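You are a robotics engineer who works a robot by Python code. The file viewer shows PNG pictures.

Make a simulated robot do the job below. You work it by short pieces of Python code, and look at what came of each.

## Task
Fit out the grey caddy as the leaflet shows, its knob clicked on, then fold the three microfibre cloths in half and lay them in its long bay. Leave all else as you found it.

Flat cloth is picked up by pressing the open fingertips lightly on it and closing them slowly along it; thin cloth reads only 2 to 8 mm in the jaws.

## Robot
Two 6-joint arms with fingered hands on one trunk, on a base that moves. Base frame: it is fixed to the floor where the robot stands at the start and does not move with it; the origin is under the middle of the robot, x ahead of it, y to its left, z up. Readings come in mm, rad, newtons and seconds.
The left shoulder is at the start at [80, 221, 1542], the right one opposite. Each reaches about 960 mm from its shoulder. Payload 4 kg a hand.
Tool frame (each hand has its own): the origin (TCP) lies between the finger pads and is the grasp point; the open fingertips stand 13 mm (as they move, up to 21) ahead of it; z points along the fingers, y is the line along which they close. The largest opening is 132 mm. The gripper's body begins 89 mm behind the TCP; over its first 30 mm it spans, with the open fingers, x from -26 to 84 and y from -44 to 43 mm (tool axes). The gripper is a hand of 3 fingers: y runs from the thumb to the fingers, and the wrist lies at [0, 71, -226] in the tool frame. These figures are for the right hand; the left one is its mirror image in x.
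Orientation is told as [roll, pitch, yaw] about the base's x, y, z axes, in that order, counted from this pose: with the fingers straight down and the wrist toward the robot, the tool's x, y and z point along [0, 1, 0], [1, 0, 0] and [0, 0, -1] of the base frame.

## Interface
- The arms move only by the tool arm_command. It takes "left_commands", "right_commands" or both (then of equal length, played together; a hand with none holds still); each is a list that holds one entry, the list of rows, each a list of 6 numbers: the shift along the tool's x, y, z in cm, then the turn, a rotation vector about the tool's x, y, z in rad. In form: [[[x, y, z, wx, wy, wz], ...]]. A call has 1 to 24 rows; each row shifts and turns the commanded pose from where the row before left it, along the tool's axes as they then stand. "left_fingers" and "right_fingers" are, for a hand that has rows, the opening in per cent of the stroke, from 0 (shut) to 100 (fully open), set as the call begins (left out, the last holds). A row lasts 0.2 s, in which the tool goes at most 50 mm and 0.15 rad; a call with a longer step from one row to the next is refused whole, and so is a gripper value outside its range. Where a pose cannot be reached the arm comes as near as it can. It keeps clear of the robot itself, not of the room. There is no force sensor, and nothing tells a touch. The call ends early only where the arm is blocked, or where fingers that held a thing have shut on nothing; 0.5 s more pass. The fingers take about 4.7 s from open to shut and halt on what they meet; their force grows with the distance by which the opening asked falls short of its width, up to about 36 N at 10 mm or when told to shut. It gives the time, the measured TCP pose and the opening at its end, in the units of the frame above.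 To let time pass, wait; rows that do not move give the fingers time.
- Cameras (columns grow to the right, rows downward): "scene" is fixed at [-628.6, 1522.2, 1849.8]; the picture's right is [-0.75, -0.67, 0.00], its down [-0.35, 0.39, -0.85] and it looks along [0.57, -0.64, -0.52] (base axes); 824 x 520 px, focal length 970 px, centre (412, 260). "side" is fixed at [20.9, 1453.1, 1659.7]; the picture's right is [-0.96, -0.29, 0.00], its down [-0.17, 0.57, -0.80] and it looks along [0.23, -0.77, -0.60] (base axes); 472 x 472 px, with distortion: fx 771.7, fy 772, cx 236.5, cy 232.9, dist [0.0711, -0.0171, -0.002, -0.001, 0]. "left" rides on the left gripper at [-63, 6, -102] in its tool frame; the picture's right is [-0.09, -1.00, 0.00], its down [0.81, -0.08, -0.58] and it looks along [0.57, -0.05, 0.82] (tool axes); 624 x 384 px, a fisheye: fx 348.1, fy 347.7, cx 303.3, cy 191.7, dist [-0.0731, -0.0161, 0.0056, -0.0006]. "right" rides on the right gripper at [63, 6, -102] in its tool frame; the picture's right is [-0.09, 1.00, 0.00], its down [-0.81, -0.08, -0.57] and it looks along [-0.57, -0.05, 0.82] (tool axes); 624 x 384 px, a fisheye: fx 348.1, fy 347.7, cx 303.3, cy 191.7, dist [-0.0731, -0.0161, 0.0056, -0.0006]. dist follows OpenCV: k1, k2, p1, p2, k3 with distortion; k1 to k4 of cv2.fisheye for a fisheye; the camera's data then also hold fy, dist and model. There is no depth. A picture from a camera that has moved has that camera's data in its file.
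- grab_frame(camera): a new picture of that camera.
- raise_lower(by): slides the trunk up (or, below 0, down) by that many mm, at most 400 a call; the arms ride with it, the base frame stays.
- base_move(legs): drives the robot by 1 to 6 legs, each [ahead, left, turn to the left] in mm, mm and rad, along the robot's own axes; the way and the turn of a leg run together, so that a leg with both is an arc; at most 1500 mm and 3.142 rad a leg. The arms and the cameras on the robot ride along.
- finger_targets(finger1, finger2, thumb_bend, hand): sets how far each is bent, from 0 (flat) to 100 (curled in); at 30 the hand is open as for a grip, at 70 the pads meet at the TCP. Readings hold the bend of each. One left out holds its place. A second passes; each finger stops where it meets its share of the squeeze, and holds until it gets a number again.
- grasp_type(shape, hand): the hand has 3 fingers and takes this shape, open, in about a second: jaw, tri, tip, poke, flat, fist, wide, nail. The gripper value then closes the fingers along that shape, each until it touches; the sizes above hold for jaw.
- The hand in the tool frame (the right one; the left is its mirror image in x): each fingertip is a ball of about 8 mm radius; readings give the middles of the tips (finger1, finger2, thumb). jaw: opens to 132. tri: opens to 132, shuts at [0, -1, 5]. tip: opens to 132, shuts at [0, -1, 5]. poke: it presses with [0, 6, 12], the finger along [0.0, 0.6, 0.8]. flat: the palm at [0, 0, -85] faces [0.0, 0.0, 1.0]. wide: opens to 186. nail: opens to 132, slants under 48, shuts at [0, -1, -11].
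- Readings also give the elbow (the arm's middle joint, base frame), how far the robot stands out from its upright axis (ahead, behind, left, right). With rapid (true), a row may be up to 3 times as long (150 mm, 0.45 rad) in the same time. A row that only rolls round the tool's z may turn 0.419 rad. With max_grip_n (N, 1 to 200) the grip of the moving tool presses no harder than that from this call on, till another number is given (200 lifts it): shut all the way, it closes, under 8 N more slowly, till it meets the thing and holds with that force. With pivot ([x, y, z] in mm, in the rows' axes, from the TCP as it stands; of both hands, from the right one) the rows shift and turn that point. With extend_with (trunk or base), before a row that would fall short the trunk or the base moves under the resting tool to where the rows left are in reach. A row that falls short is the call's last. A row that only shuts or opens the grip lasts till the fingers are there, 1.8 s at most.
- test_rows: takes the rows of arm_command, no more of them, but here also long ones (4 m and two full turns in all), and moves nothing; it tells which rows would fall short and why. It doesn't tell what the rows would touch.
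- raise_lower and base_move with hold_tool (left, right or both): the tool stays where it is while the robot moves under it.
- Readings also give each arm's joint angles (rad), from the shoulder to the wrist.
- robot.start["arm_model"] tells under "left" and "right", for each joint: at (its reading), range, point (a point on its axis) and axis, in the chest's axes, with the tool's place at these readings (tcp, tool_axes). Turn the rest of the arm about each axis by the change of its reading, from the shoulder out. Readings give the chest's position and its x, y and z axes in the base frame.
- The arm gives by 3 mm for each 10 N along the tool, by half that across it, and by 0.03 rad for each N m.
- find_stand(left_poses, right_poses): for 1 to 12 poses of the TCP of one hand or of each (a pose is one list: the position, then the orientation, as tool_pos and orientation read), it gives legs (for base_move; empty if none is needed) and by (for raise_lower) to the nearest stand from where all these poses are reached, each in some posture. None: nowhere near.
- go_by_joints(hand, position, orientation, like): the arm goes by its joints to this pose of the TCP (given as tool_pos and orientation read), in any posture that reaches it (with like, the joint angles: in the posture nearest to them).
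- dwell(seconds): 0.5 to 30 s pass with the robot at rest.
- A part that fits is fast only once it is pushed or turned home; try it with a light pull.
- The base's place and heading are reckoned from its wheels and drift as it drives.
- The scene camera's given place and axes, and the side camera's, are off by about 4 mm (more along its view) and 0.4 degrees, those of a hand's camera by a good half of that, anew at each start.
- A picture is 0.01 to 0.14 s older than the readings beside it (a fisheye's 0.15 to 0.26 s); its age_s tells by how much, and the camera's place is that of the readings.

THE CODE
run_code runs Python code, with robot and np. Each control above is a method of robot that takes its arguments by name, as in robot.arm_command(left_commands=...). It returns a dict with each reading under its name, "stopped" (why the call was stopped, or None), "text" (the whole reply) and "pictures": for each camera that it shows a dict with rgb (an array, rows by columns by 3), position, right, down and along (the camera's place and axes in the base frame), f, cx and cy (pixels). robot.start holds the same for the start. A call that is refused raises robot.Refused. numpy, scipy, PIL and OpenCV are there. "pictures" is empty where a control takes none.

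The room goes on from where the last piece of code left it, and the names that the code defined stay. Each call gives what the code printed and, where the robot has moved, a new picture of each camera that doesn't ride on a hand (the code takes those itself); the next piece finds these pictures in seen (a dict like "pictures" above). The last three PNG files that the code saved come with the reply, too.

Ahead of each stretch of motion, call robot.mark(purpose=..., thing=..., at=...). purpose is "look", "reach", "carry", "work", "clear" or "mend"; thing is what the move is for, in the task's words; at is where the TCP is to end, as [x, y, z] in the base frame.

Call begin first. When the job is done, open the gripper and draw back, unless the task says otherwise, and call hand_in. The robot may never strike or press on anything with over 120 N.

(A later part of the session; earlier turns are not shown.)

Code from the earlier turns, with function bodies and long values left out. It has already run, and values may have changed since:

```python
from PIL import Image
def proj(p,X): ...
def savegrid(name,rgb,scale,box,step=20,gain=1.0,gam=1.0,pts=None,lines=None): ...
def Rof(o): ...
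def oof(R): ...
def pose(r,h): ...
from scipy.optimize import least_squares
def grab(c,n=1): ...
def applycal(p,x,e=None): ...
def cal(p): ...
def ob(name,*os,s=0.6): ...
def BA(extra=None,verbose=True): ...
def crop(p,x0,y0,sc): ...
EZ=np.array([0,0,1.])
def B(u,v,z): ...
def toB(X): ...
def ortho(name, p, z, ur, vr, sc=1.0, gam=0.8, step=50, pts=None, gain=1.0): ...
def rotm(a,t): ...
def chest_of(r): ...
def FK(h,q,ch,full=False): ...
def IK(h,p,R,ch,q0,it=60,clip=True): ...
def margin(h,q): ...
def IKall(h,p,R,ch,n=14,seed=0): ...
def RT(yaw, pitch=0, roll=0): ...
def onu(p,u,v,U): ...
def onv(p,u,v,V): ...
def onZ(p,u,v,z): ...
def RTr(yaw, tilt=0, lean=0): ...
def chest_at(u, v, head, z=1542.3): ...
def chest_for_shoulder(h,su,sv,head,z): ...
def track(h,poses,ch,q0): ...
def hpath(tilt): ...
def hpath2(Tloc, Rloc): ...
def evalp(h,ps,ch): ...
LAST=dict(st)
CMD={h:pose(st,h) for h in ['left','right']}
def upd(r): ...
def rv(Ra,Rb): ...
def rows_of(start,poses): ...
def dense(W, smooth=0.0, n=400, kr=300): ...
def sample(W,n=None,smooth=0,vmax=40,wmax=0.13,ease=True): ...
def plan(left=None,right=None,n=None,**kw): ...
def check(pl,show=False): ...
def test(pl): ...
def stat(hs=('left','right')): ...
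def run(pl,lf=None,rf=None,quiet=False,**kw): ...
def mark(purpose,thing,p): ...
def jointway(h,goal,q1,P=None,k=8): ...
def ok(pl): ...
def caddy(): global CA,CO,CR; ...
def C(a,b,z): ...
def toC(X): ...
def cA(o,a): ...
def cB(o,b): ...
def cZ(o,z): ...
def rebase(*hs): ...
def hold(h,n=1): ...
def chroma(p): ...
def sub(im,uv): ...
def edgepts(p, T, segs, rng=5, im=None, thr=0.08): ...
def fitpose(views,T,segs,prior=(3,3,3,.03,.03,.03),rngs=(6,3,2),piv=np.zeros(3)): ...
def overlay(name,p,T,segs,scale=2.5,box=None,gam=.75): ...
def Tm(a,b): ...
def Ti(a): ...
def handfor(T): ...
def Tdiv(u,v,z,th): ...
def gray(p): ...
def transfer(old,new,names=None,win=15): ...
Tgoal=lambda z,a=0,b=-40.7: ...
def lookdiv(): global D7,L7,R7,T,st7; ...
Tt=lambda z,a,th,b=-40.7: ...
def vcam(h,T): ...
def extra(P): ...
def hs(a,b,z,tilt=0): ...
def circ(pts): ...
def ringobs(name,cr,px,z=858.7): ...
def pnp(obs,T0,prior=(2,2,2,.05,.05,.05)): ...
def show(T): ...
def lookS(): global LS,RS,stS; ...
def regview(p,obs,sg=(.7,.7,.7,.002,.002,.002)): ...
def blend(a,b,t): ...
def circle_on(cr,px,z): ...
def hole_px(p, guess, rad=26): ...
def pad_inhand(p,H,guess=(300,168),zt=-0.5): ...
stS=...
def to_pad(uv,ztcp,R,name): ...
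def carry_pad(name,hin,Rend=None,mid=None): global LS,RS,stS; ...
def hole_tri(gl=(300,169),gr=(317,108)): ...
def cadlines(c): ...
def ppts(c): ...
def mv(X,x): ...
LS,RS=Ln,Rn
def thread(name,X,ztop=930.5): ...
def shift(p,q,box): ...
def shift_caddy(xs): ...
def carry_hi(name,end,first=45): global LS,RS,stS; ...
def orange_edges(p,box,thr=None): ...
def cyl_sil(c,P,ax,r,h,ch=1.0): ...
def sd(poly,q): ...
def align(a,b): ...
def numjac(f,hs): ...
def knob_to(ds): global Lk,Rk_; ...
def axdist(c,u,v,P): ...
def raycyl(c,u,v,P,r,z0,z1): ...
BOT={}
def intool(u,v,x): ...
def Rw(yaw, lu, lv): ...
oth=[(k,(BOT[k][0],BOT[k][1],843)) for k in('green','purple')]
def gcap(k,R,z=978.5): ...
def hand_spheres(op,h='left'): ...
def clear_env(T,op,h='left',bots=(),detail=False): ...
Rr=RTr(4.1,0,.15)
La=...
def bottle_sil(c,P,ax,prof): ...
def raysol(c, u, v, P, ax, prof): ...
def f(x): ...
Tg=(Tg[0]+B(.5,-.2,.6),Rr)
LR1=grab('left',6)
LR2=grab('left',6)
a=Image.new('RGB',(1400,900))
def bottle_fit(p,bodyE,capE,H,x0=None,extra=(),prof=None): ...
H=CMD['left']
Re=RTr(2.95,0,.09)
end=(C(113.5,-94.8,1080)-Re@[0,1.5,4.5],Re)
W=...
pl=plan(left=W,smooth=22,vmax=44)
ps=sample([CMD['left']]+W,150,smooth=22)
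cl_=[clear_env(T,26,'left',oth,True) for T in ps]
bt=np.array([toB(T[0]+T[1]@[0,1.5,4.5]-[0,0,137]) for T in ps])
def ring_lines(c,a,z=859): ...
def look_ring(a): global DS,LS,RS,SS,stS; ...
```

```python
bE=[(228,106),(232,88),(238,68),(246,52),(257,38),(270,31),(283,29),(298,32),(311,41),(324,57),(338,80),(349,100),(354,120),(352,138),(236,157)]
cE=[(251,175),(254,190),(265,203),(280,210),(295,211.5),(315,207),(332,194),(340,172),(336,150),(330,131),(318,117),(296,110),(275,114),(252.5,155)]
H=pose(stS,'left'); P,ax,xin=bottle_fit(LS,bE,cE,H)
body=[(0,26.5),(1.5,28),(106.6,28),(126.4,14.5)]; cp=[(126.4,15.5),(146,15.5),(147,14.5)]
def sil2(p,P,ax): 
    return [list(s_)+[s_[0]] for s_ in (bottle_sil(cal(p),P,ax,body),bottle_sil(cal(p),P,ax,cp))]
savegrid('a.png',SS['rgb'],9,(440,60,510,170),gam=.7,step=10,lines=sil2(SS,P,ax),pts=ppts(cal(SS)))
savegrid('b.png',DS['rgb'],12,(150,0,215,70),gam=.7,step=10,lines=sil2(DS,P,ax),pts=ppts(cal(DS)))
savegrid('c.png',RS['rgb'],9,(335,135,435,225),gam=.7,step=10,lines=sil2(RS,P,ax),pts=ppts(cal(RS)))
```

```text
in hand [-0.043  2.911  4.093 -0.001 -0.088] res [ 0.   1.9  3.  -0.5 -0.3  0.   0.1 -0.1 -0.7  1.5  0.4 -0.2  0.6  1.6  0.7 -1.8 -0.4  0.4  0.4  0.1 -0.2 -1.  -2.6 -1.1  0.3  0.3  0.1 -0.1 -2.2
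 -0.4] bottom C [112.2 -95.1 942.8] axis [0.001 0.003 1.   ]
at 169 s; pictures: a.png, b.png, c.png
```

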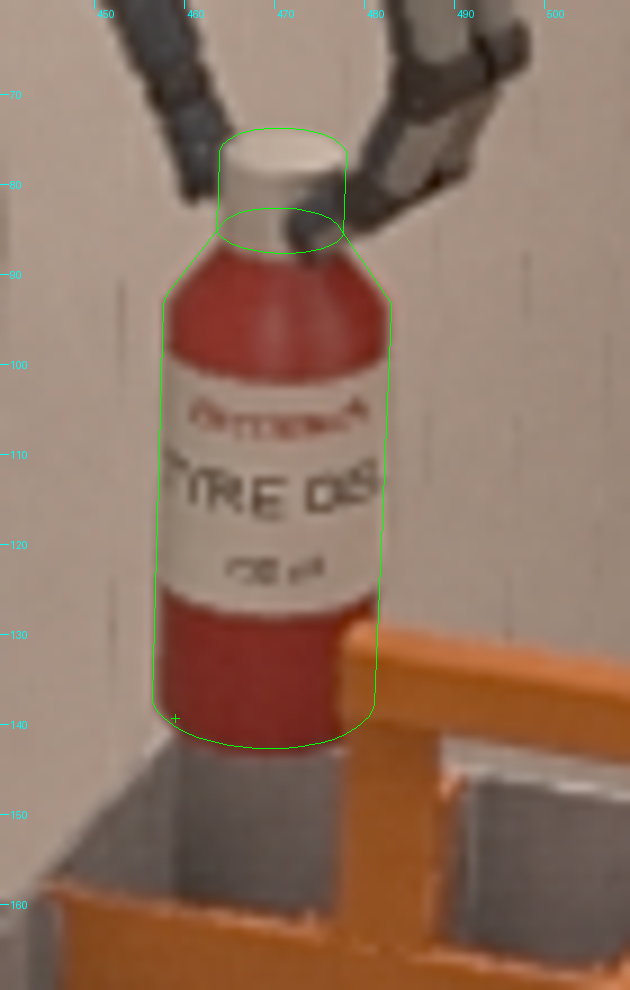

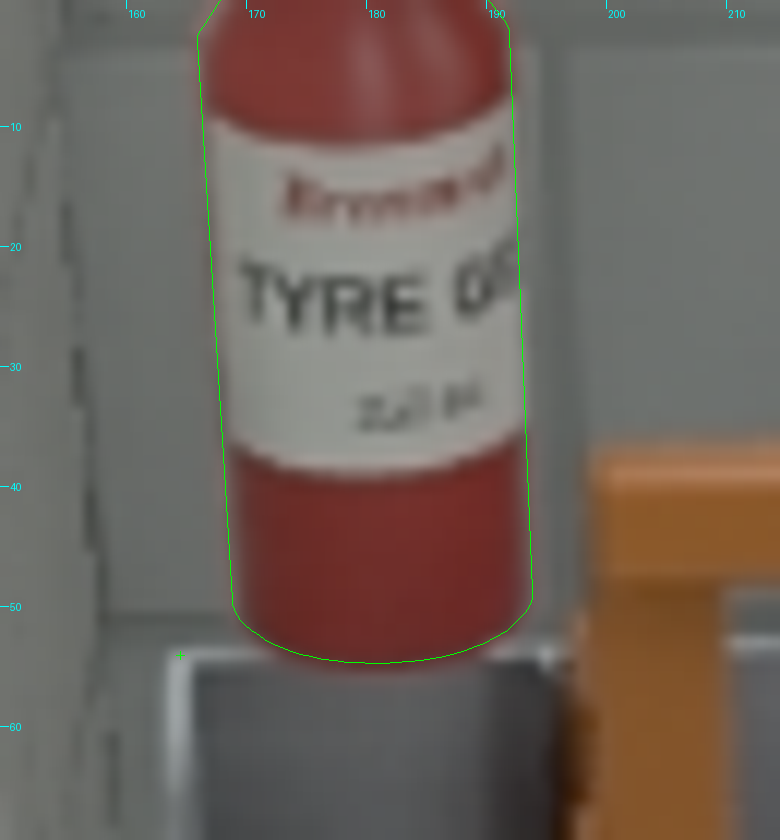

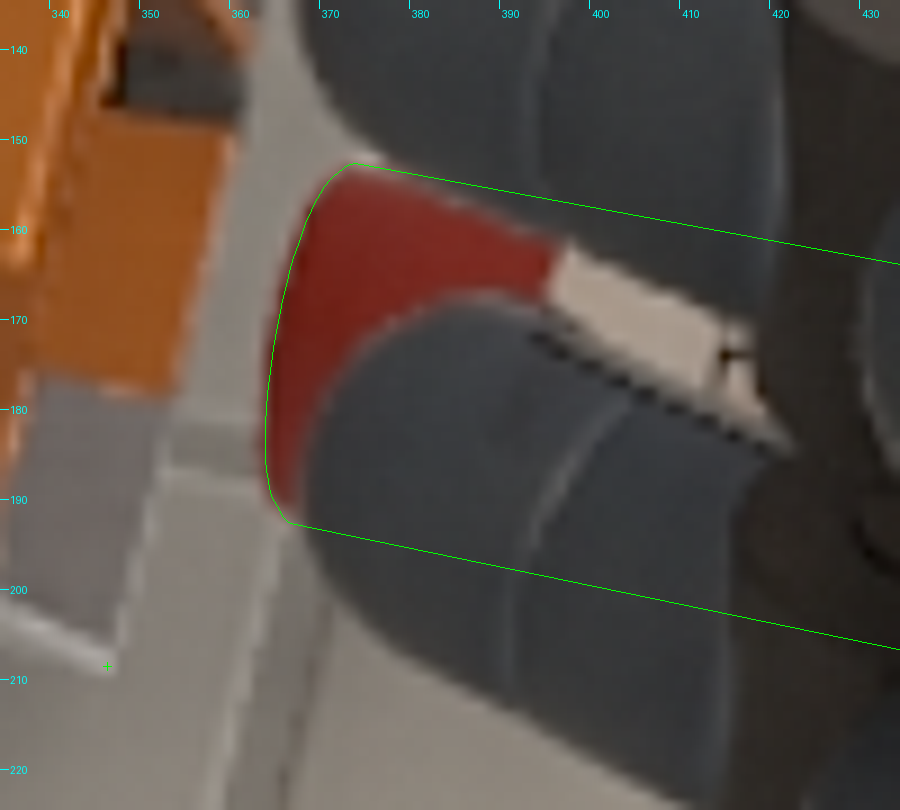

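```python
def lower_bottle(name,a,P,zb):
    dl=C(a,-94.8,0)-P; dl[2]=0; H=CMD['left']; dz=zb-849.0
    ds=[dz*.2,dz*.5,dz-24,dz-13,dz-6,dz-2,dz]
    pl={'left':[(H[0]+dl+[0,0,-d],H[1]) for d in ds]}
    mark('carry',name,pl['left'][-1][0]); run(pl)
    global La
    La=grab('left',4); savegrid('a.png',La['rgb'],4,(180,0,410,230),gam=.7,step=10,lines=ring_lines(cal(La),a)); print(LAST['left_fingertips'])
lower_bottle('red bottle',113.5,P,942.8)
```

```text
left at [ 560.9 -264.7  991.3] err [0.3 0.3 0.5] rot err [-0.001  0.003  0.002] open 24.0 q [-0.6   0.44  1.21 -0.56 -1.09 -2.29]
t 170.8 chest [3.0, -1.4, 1542.3] stopped None
[[-12.2, 19.1, 5.1], [12.5, 20.0, 3.7], [-0.3, -18.0, 3.3]]
at 171 s; pictures: scene, side, a.png
```

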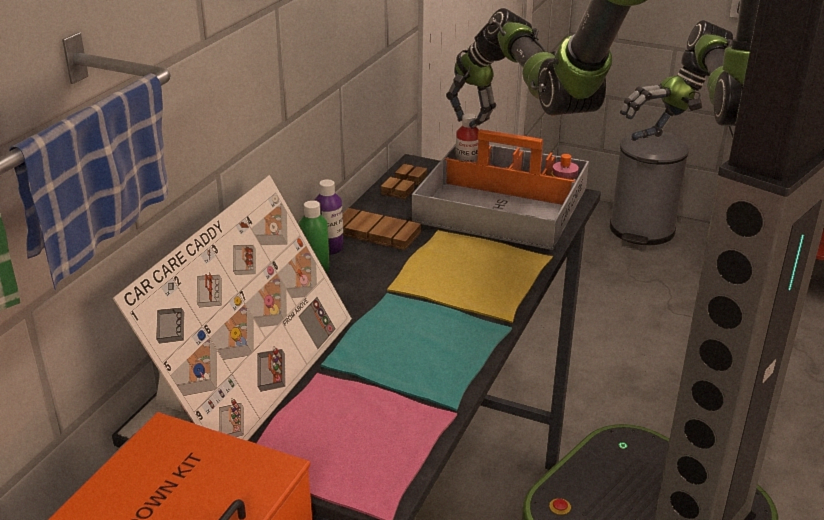

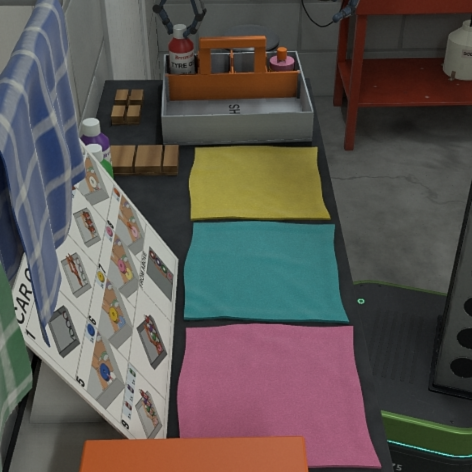

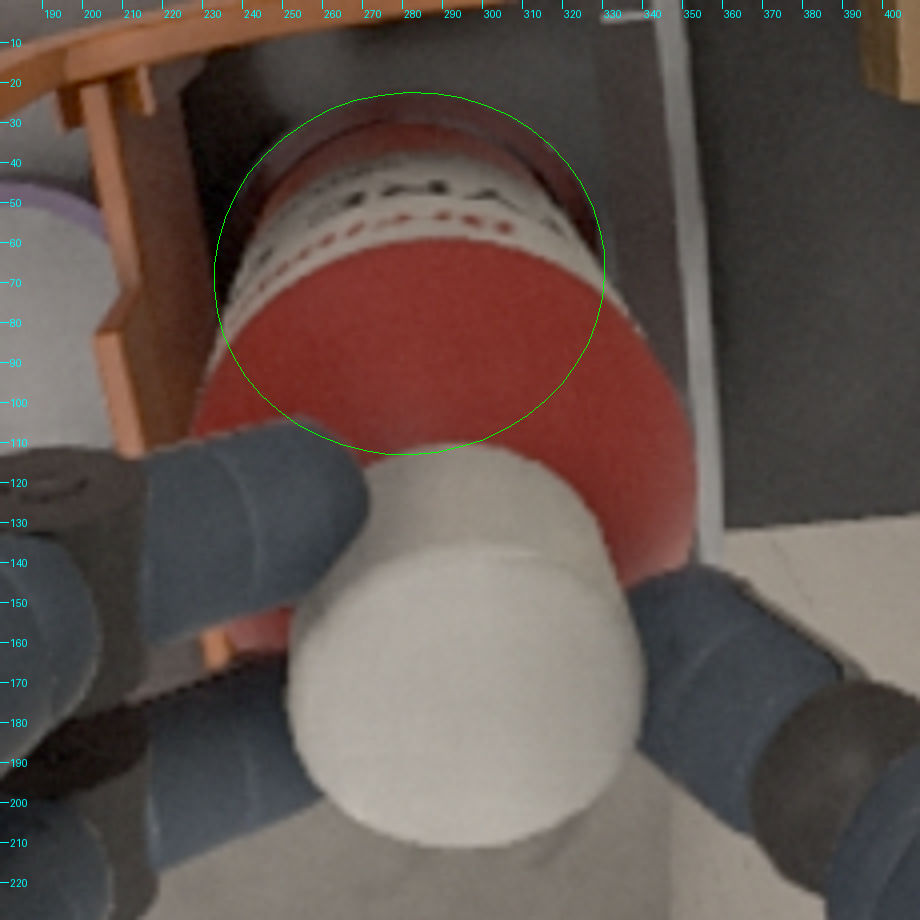

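```python
mark('clear','red bottle',CMD['left'][0]); run(hold('left',1),lf=30,quiet=True)
print(LAST['left_opening'])
Lb=grab('left',4); savegrid('b.png',Lb['rgb'],4,(180,0,410,230),gam=.7,step=10,lines=ring_lines(cal(Lb),113.5))
BOT['purple']=np.array([704.6,144.8,28]); BOT['green']=np.array([689.4,235.6,28])
Rq=RTr(4.25,0,-.02); Tg=gcap('purple',Rq,980); Tg=(Tg[0]+B(.5,-.2,.6),Rq); oth=[('green',(*BOT['green'][:2],843))]
H=CMD['left']
W=[(H[0]+B(0,3,45),H[1]),(B(600,-110,1062),RTr(3.4,0,.05)),(B(675,90,1062),RTr(4.1,0,0)),(Tg[0]+B(-1,-3,48),Rq),Tg]
pl=plan(left=W,smooth=20,vmax=46); pl['left'][-1:]=[blend(pl['left'][-2],Tg,.75),Tg]; check(pl,True)
ps=sample([CMD['left']]+W,150,smooth=20); redin=toB(C(113.5,-94.8,849))
cl_=[clear_env(T,40,'left',oth+[('purple',(*BOT['purple'][:2],844)),('red',tuple(redin))],True) for T in ps]; print({k:min(d[k] for d in cl_) for k in cl_[0]})
```

```text
40.8
left rows 15 margin 0.39 max dq 0.12 end q [ 0.14  0.45  1.2  -0.65 -1.46 -1.84] wrist max u 676
    [ 561. -263. 1015.] [-0.6   0.45  1.27 -0.55 -1.14 -2.33]
    [ 567. -236. 1040.] [-0.57  0.42  1.39 -0.54 -1.24 -2.34]
    [ 578. -194. 1047.] [-0.51  0.38  1.47 -0.56 -1.32 -2.31]
    [ 589. -152. 1055.] [-0.45  0.35  1.54 -0.58 -1.39 -2.28]
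    [ 600. -111. 1061.] [-0.38  0.33  1.59 -0.59 -1.46 -2.26]
    [ 613.  -75. 1062.] [-0.31  0.32  1.61 -0.61 -1.5  -2.22]
    [ 627.  -39. 1062.] [-0.24  0.33  1.61 -0.62 -1.53 -2.18]
    [ 640.   -3. 1062.] [-0.17  0.33  1.6  -0.63 -1.56 -2.14]
    [ 653.   32. 1062.] [-0.1   0.35  1.57 -0.65 -1.59 -2.09]
    [ 667.   68. 1062.] [-0.03  0.37  1.54 -0.65 -1.62 -2.05]
    [ 683.  104. 1054.] [ 0.05  0.4   1.47 -0.66 -1.62 -2.  ]
    [ 702.  139. 1034.] [ 0.12  0.45  1.35 -0.65 -1.58 -1.93]
    [ 705.  145. 1003.] [ 0.14  0.45  1.25 -0.65 -1.5  -1.87]
    [706. 146. 989.] [ 0.14  0.45  1.22 -0.65 -1.47 -1.85]
    [706. 146. 985.] [ 0.14  0.45  1.2  -0.65 -1.46 -1.84]
{'wall': 12.4, 'leaf': 157.3, 'green': 39.2, 'purple': 5.3, 'red': 3.9}
at 172 s; pictures: scene, side, b.png
```

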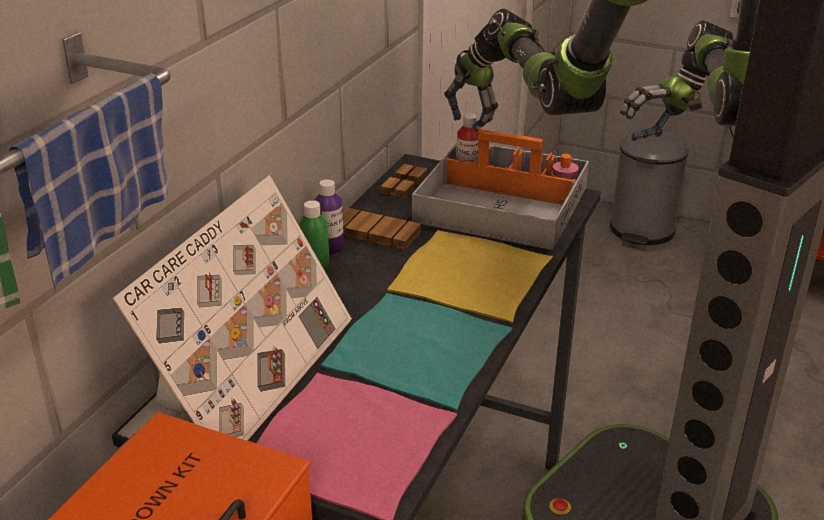

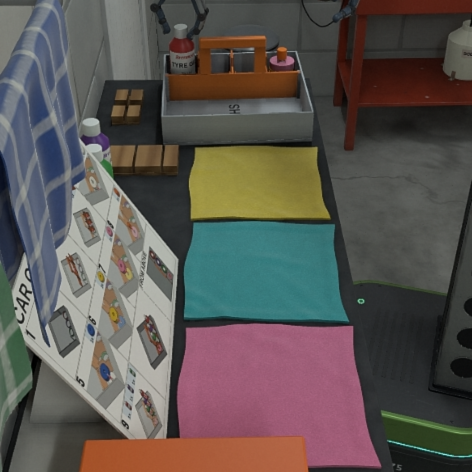

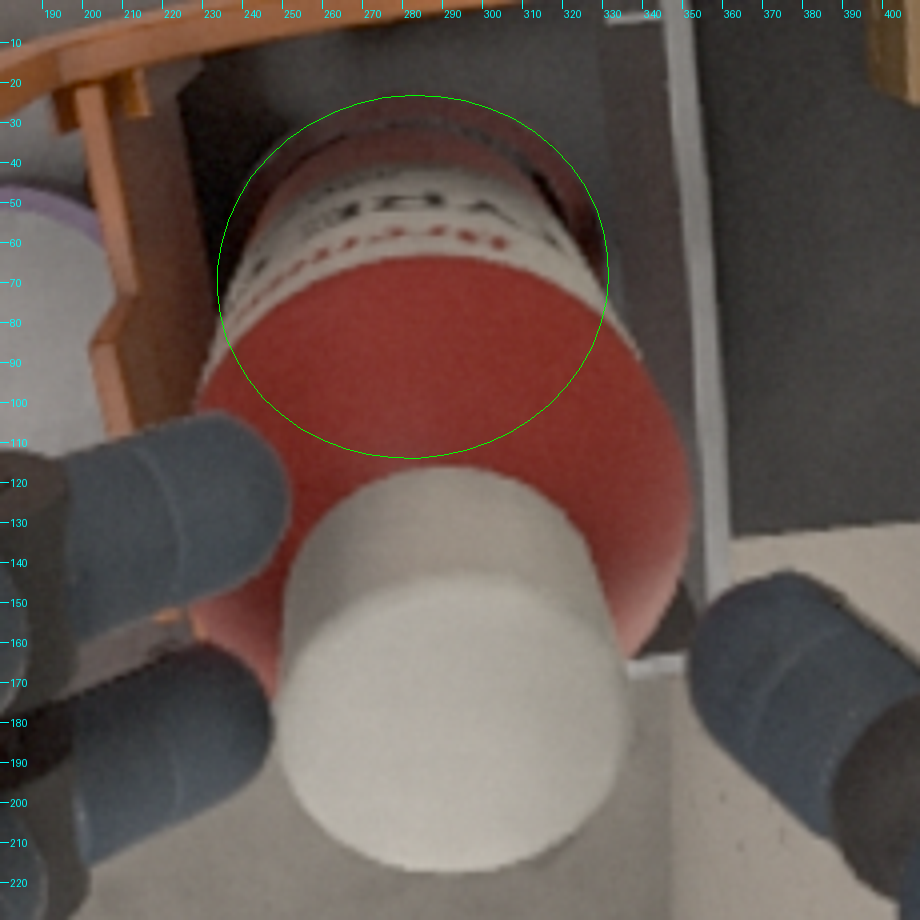

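```python
if ok(pl):
    mark('reach','purple bottle',Tg[0]); run(pl,lf=31)
    La=grab('left',6); P0=B(*BOT['purple'][:2],843)
    savegrid('a.png',La['rgb'],4,(180,0,410,230),gam=.7,step=10,lines=sil2(La,P0,EZ))
```

```text
left at [705.  146.2 984.3] err [-0.8  0.1 -0.8] rot err [0.    0.003 0.003] open 42.0 q [ 0.14  0.44  1.23 -0.65 -1.47 -1.85]
t 176.2 chest [2.9, 0.1, 1542.3] stopped None
at 176 s; pictures: scene, side, a.png
```

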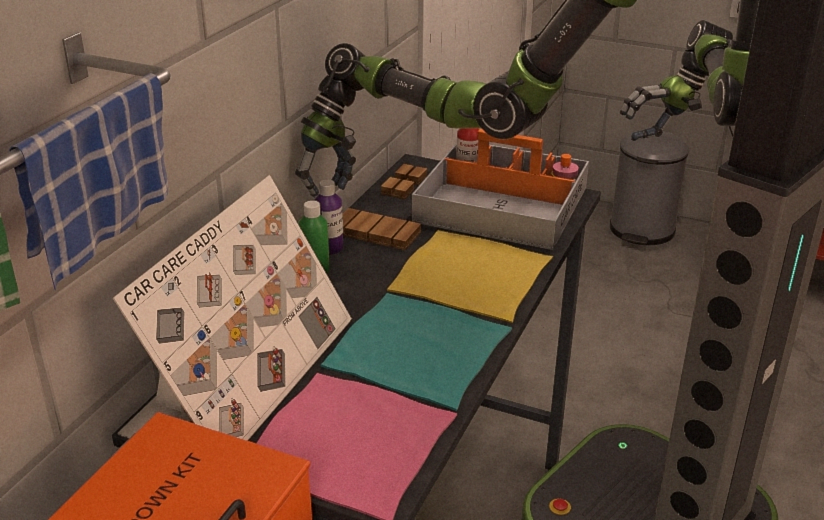

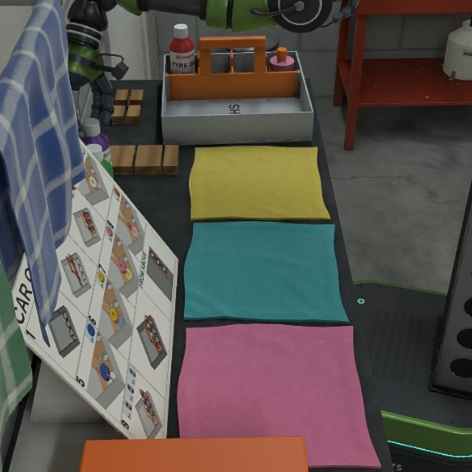

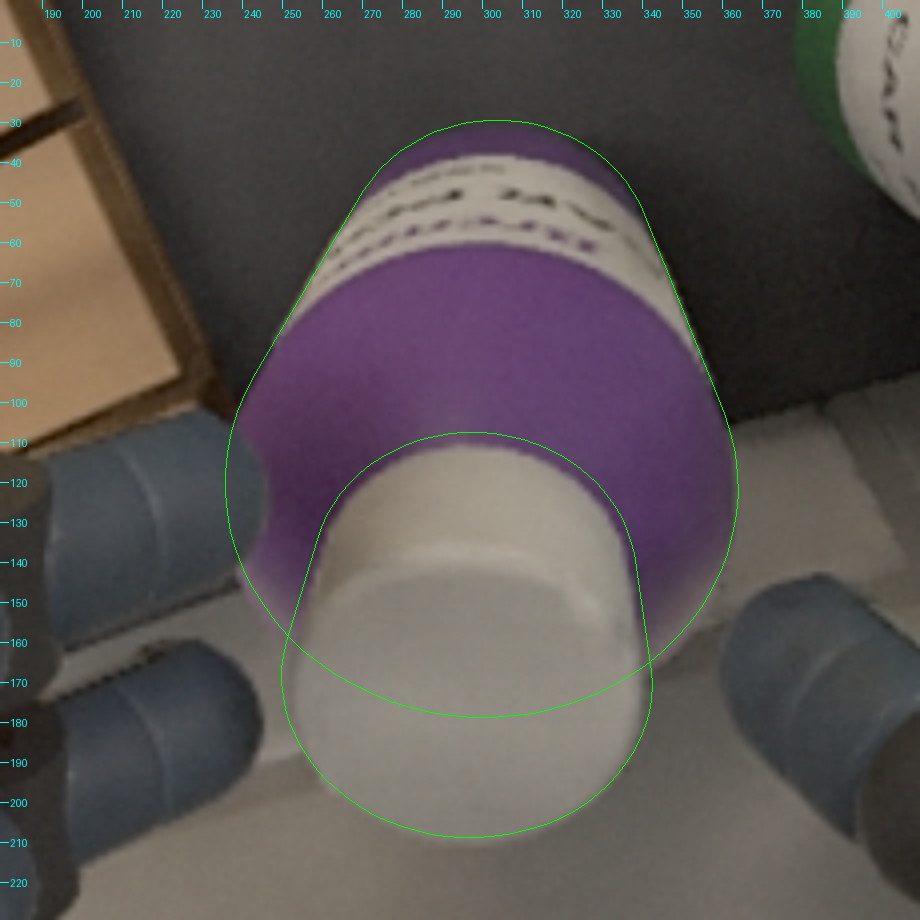

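```python
run(hold('left',2),lf=0,max_grip_n=22)
H=CMD['left']; Re=RTr(2.85,0,-.02)
end=(C(38.6,-94.8,1080)-Re@[0,1.5,4.5],Re)
W=[(H[0]+B(-3,-2,55),H[1]),(B(665,75,1125),RTr(4.0,0,-.02)),(C(85,60,1165),RTr(3.3,0,-.02)),(C(45,-85,1168),RTr(2.9,0,-.02)),(C(40,-94,1125),Re),end]
pl=plan(left=W,smooth=20,vmax=44); pl['left'][-1:]=[blend(pl['left'][-2],end,.75),end]; check(pl)
print(np.array([toC(T[0]-[0,0,141]) for T in pl['left']]).round(0))
if 20<LAST['left_opening']<30 and ok(pl):
    mark('carry','purple bottle',end[0]-[0,0,95]); run(pl); look_ring(37.6)
```

```text
left at [705.1 146.2 984.3] err [-0.7  0.2 -0.8] rot err [-0.001  0.004  0.003] open 24.5 q [ 0.14  0.44  1.22 -0.65 -1.47 -1.85]
t 178.0 chest [2.9, 0.3, 1542.3] stopped None
left rows 17 margin 0.22 max dq 0.13 end q [-0.68  0.41  1.56 -0.43 -1.43 -2.49] wrist max u 675
[[ 272.  311.  868.]
 [ 266.  302.  909.]
 [ 251.  277.  940.]
 [ 236.  251.  972.]
 [ 213.  220.  989.]
 [ 187.  187.  996.]
 [ 160.  154. 1003.]
 [ 133.  120. 1011.]
 [ 107.   87. 1018.]
 [  83.   52. 1024.]
 [  71.   10. 1025.]
 [  60.  -31. 1026.]
 [  48.  -73. 1027.]
 [  41.  -92.  993.]
 [  40.  -95.  961.]
 [  40.  -95.  948.]
 [  40.  -95.  943.]]
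left at [ 484.7 -269.  1084. ] err [-0.2 -1.2 -0.5] rot err [0.001 0.003 0.005] open 23.8 q [-0.69  0.41  1.57 -0.43 -1.44 -2.48]
t 182.5 chest [2.8, -1.6, 1542.3] stopped None
at 183 s; pictures: scene, side, a.png, b.png
```

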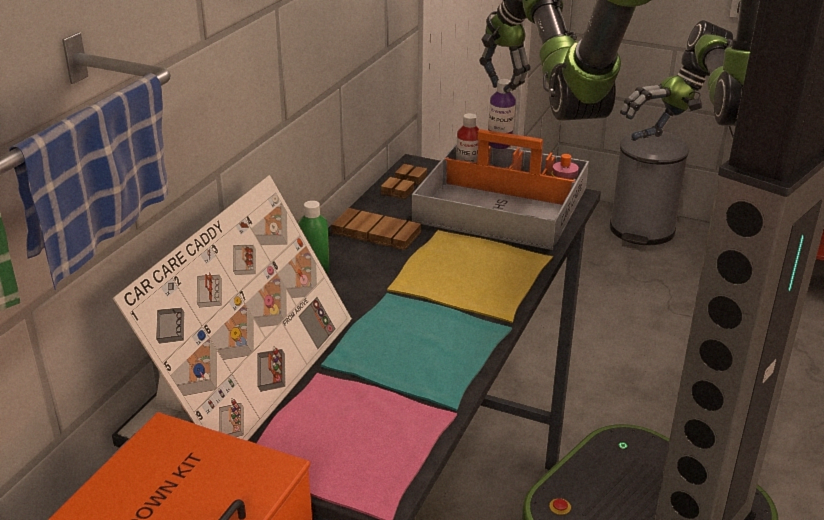

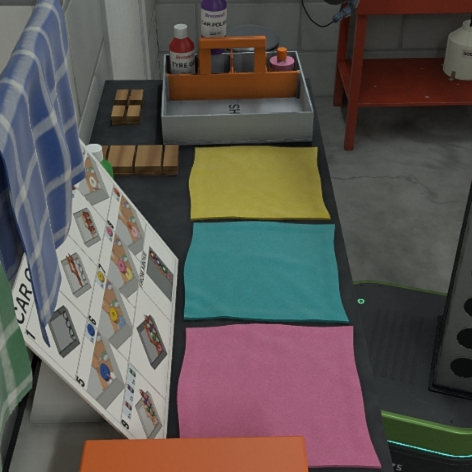

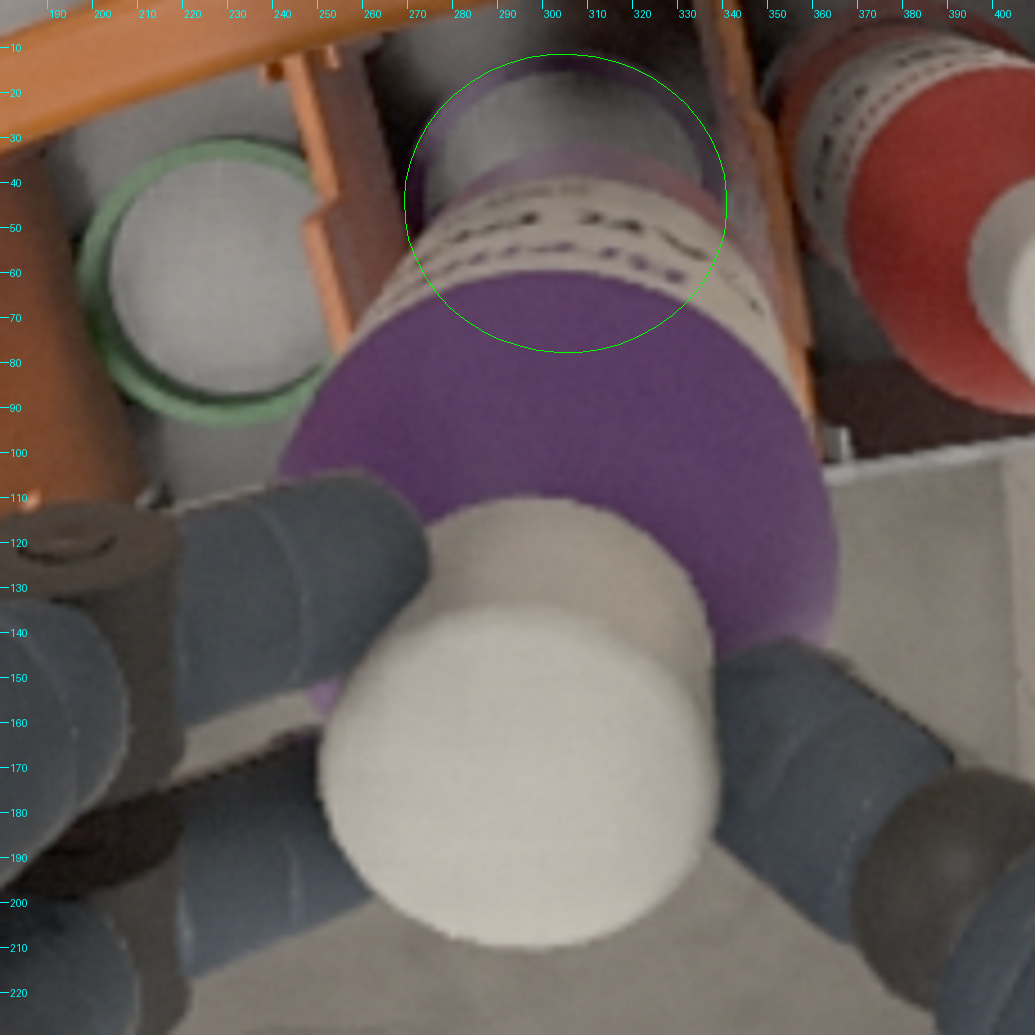

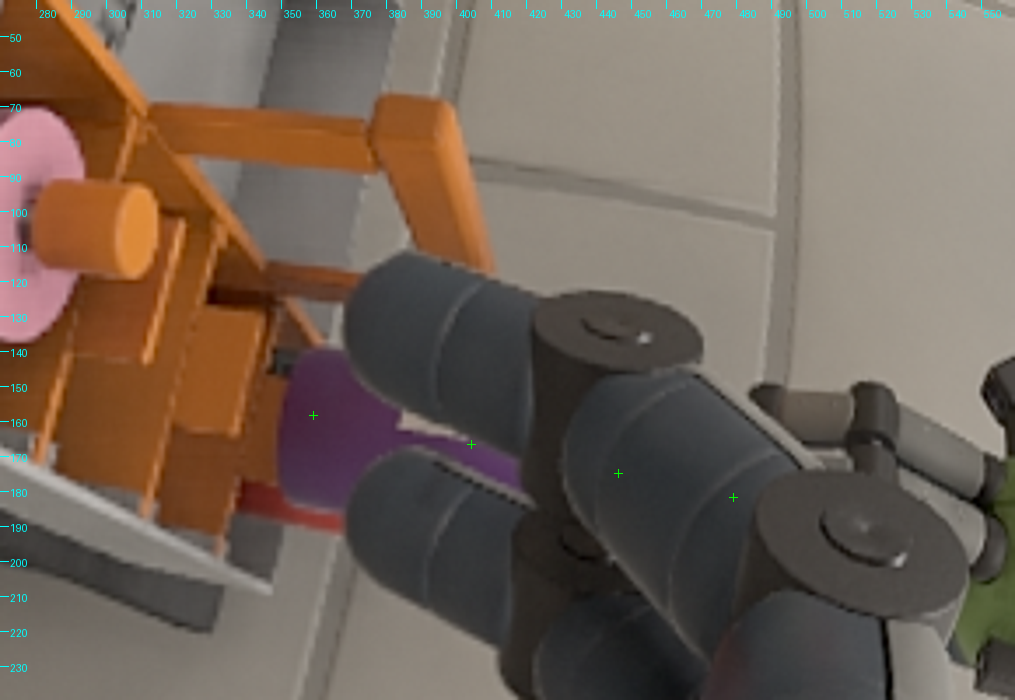

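```python
bE=[(241,104),(247,89),(258,74),(270,57),(282,42),(294,34),(309,31),(324,34),(337,43),(348,62),(355,82),(362,102),(366,122),(363,140)]
cE=[(250,172),(253,188),(263,201),(279,208.5),(296,210.3),(315,206),(332,193),(339.5,172),(338,148),(333,127),(320,114.5),(298,109.7),(277,114.5),(253.5,156)]
H=pose(stS,'left'); P,ax,xin=bottle_fit(LS,bE,cE,H,extra=[(RS,[(355,139),(362,139.3),(356,183),(365,185)])])
savegrid('a.png',LS['rgb'],4.5,(180,0,410,230),gam=.7,step=10,lines=sil2(LS,P,ax))
savegrid('b.png',DS['rgb'],12,(185,0,250,70),gam=.7,step=10,lines=sil2(DS,P,ax))
savegrid('c.png',RS['rgb'],9,(325,125,425,215),gam=.7,step=10,lines=sil2(RS,P,ax),pts=ppts(cal(RS)))
```

```text
in hand [ 0.187  2.318  5.058 -0.003  0.054] res [-0.5  1.3  0.3 -0.2 -1.  -0.1  0.2 -0.1 -1.1 -0.5  0.4  1.3  1.1  0.5 -1.9  0.9  2.5  1.4  0.  -0.9 -1.3 -0.9 -0.5  1.3  1.6 -0.  -0.2 -3.   4.6
 -3.  -3.1 -2.4  0.6] bottom C [ 41.4 -97.5 942.6] axis [-0.028  0.012  1.   ]
at 183 s; pictures: a.png, b.png, c.png
```

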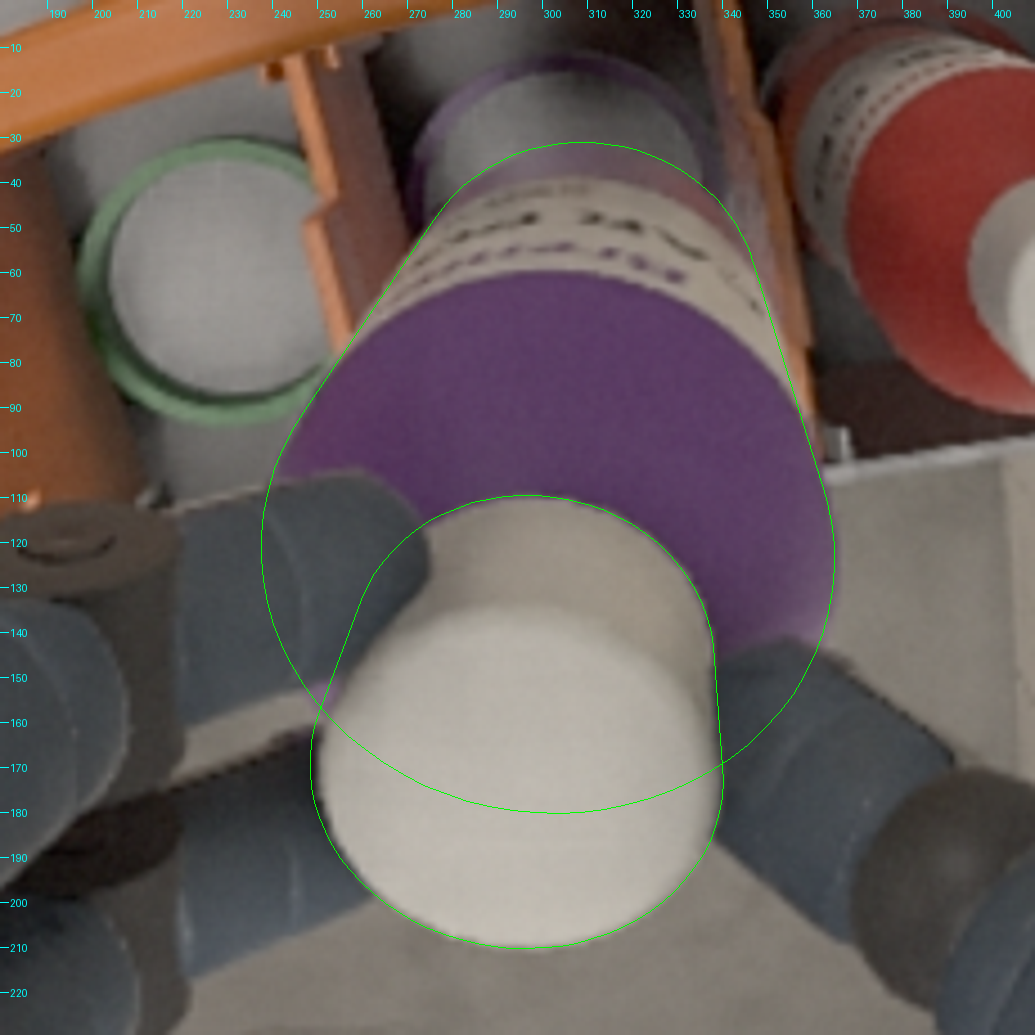

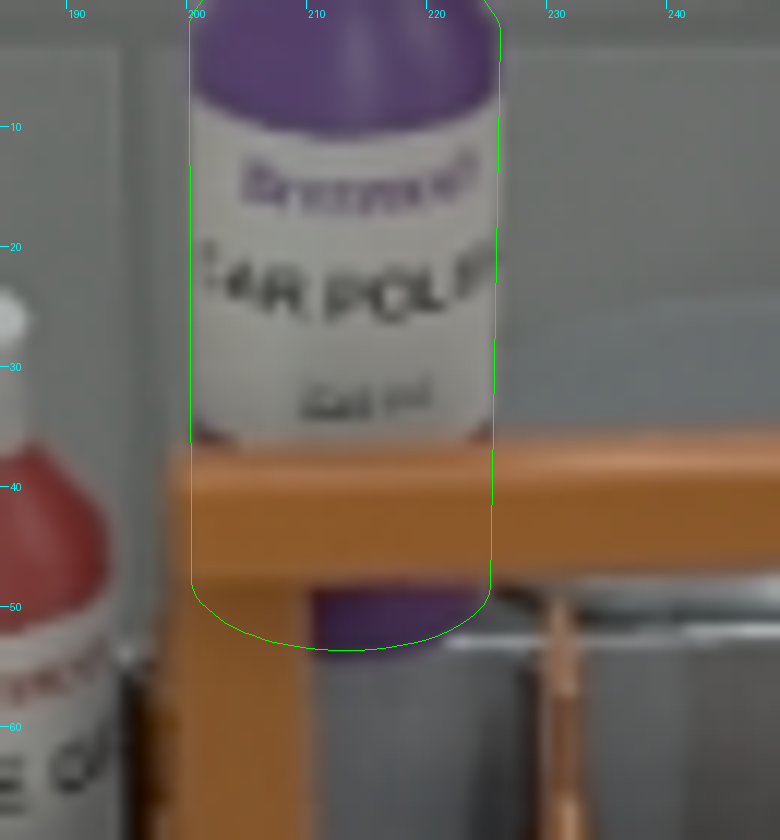

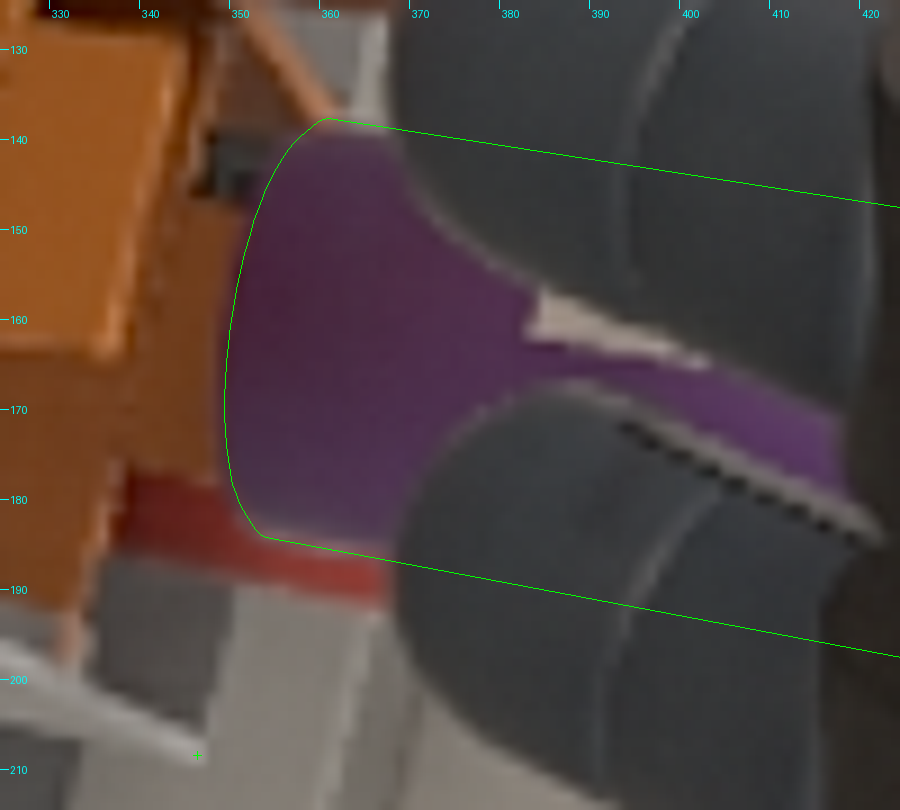

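```python
def lower_bottle(name,a,P,ax,zb=None):
    H=CMD['left']; Q=align(ax,EZ); R=Q@H[1]; tg=C(a,-94.8,P[2]); p=tg+Q@(H[0]-P); dz=(P[2] if zb is None else zb)-849.0
    ds=[dz*.1,dz*.42,dz-27,dz-14,dz-6,dz-2,dz]
    pl={'left':[(p+[0,0,-d],R) for d in ds]}
    mark('carry',name,pl['left'][-1][0]); run(pl)
    global La
    La=grab('left',4); savegrid('a.png',La['rgb'],4,(180,0,410,230),gam=.7,step=10,lines=ring_lines(cal(La),a)); print(LAST['left_fingertips'])
lower_bottle('purple bottle',37.6,P+CR@[0,.3,0],ax)
```

```text
left at [ 485.1 -267.5  992.1] err [ 0.1 -0.4  1.2] rot err [ 0.001 -0.002  0.005] open 23.5 q [-0.68  0.38  1.35 -0.43 -1.23 -2.39]
t 184.2 chest [2.5, -1.4, 1542.3] stopped None
[[-12.2, 17.8, 4.0], [11.8, 18.1, 3.8], [-0.2, -19.0, 3.0]]
at 184 s; pictures: scene, side, a.png
```

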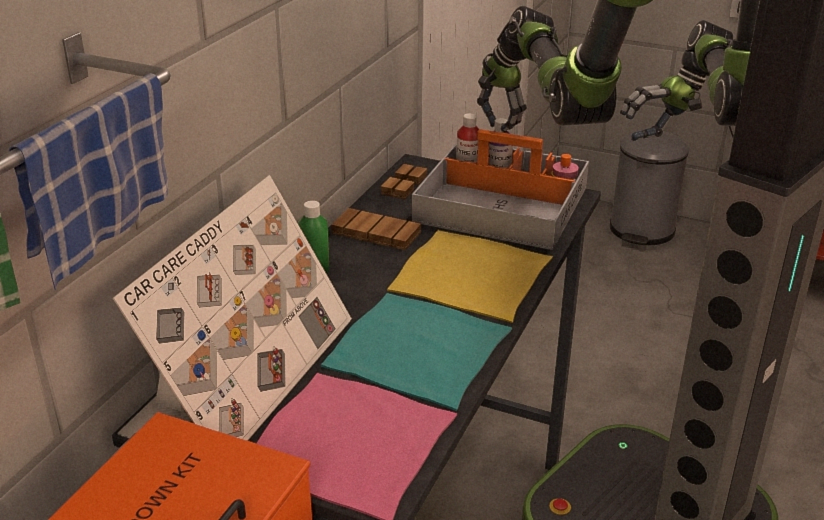

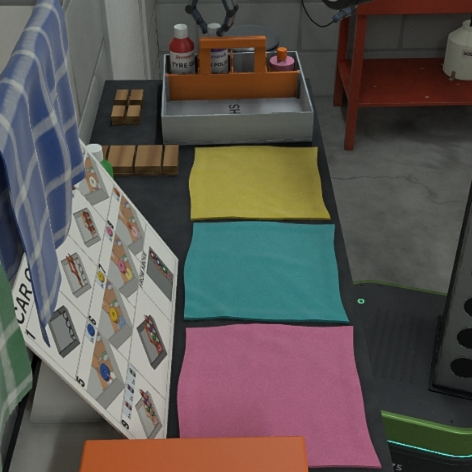

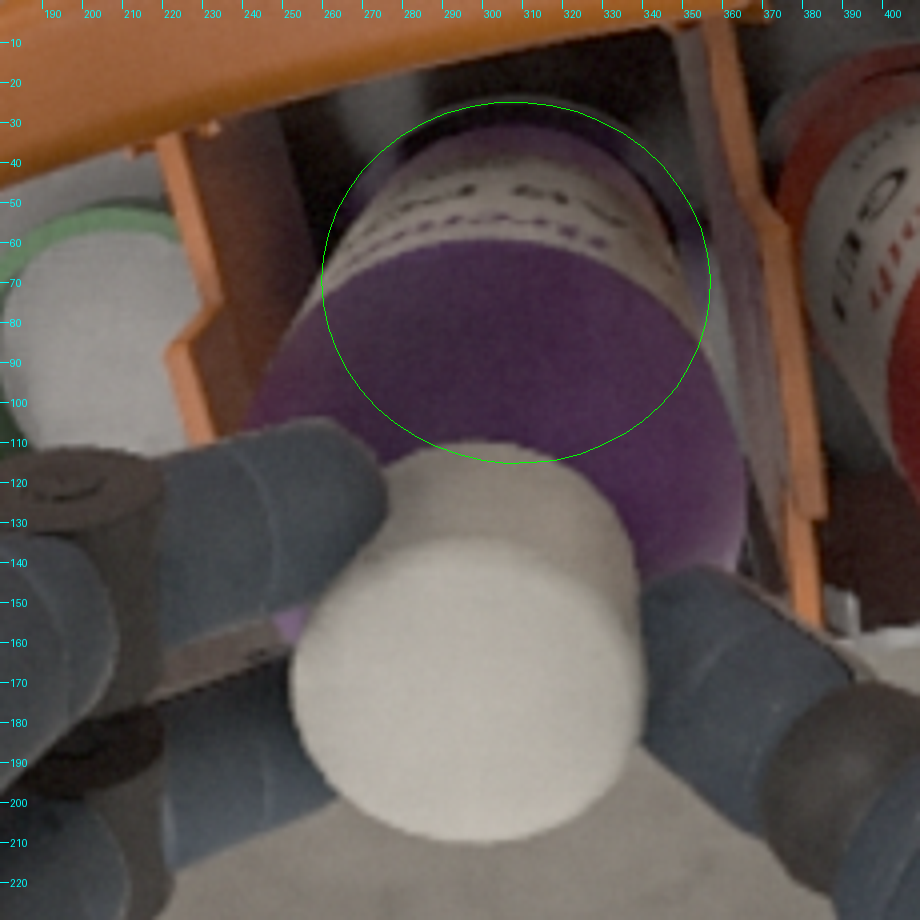

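```python
mark('clear','purple bottle',CMD['left'][0]); run(hold('left',1),lf=31,quiet=True)
Lb=grab('left',4); savegrid('b.png',Lb['rgb'],3,(180,0,410,230),gam=.7,step=10,lines=ring_lines(cal(Lb),37.6))
Rq=RTr(3.95,0,-.03); Tg=gcap('green',Rq,980); Tg=(Tg[0]+B(.5,-.2,.6),Rq)
H=CMD['left']
W=[(H[0]+B(0,2,48),H[1]),(B(540,-110,1065),RTr(3.15,0,-.03)),(B(655,165,1062),RTr(3.82,0,-.03)),(Tg[0]+B(-1,-3,48),Rq),Tg]
pl=plan(left=W,smooth=20,vmax=46); pl['left'][-1:]=[blend(pl['left'][-2],Tg,.75),Tg]; check(pl)
ps=sample([CMD['left']]+W,150,smooth=20); purin=toB(C(37.6,-94.8,849))
cl_=[clear_env(T,41,'left',[('green',(*BOT['green'][:2],844)),('red',tuple(redin)),('purple',tuple(purin))],True) for T in ps]; print({k:min(d[k] for d in cl_) for k in cl_[0]})
print(np.array([toC(T[0]) for T in pl['left'][:4]]).round(0))
if ok(pl) and min(min(d.values()) for d in cl_)>2:
    mark('reach','green bottle',Tg[0]); run(pl)
    La=grab('left',6); P0=B(*BOT['green'][:2],843)
    savegrid('a.png',La['rgb'],4,(180,0,410,230),gam=.7,step=10,lines=sil2(La,P0,EZ))
```

```text
left rows 17 margin 0.51 max dq 0.12 end q [ 0.33  0.34  1.38 -0.49 -1.25 -2.3 ] wrist max u 647
{'wall': 15.1, 'leaf': 71.3, 'green': 5.7, 'red': 13.3, 'purple': 4.9}
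[[  40.  -94. 1015.]
 [  49.  -72. 1042.]
 [  64.  -32. 1049.]
 [  80.    8. 1056.]]
left at [690.  237.1 983.9] err [-1.   0.5 -1.2] rot err [0.001 0.002 0.001] open 43.2 q [ 0.33  0.32  1.4  -0.48 -1.25 -2.3 ]
t 190.1 chest [2.6, 0.6, 1542.3] stopped None
at 190 s; pictures: scene, side, b.png, a.png
```

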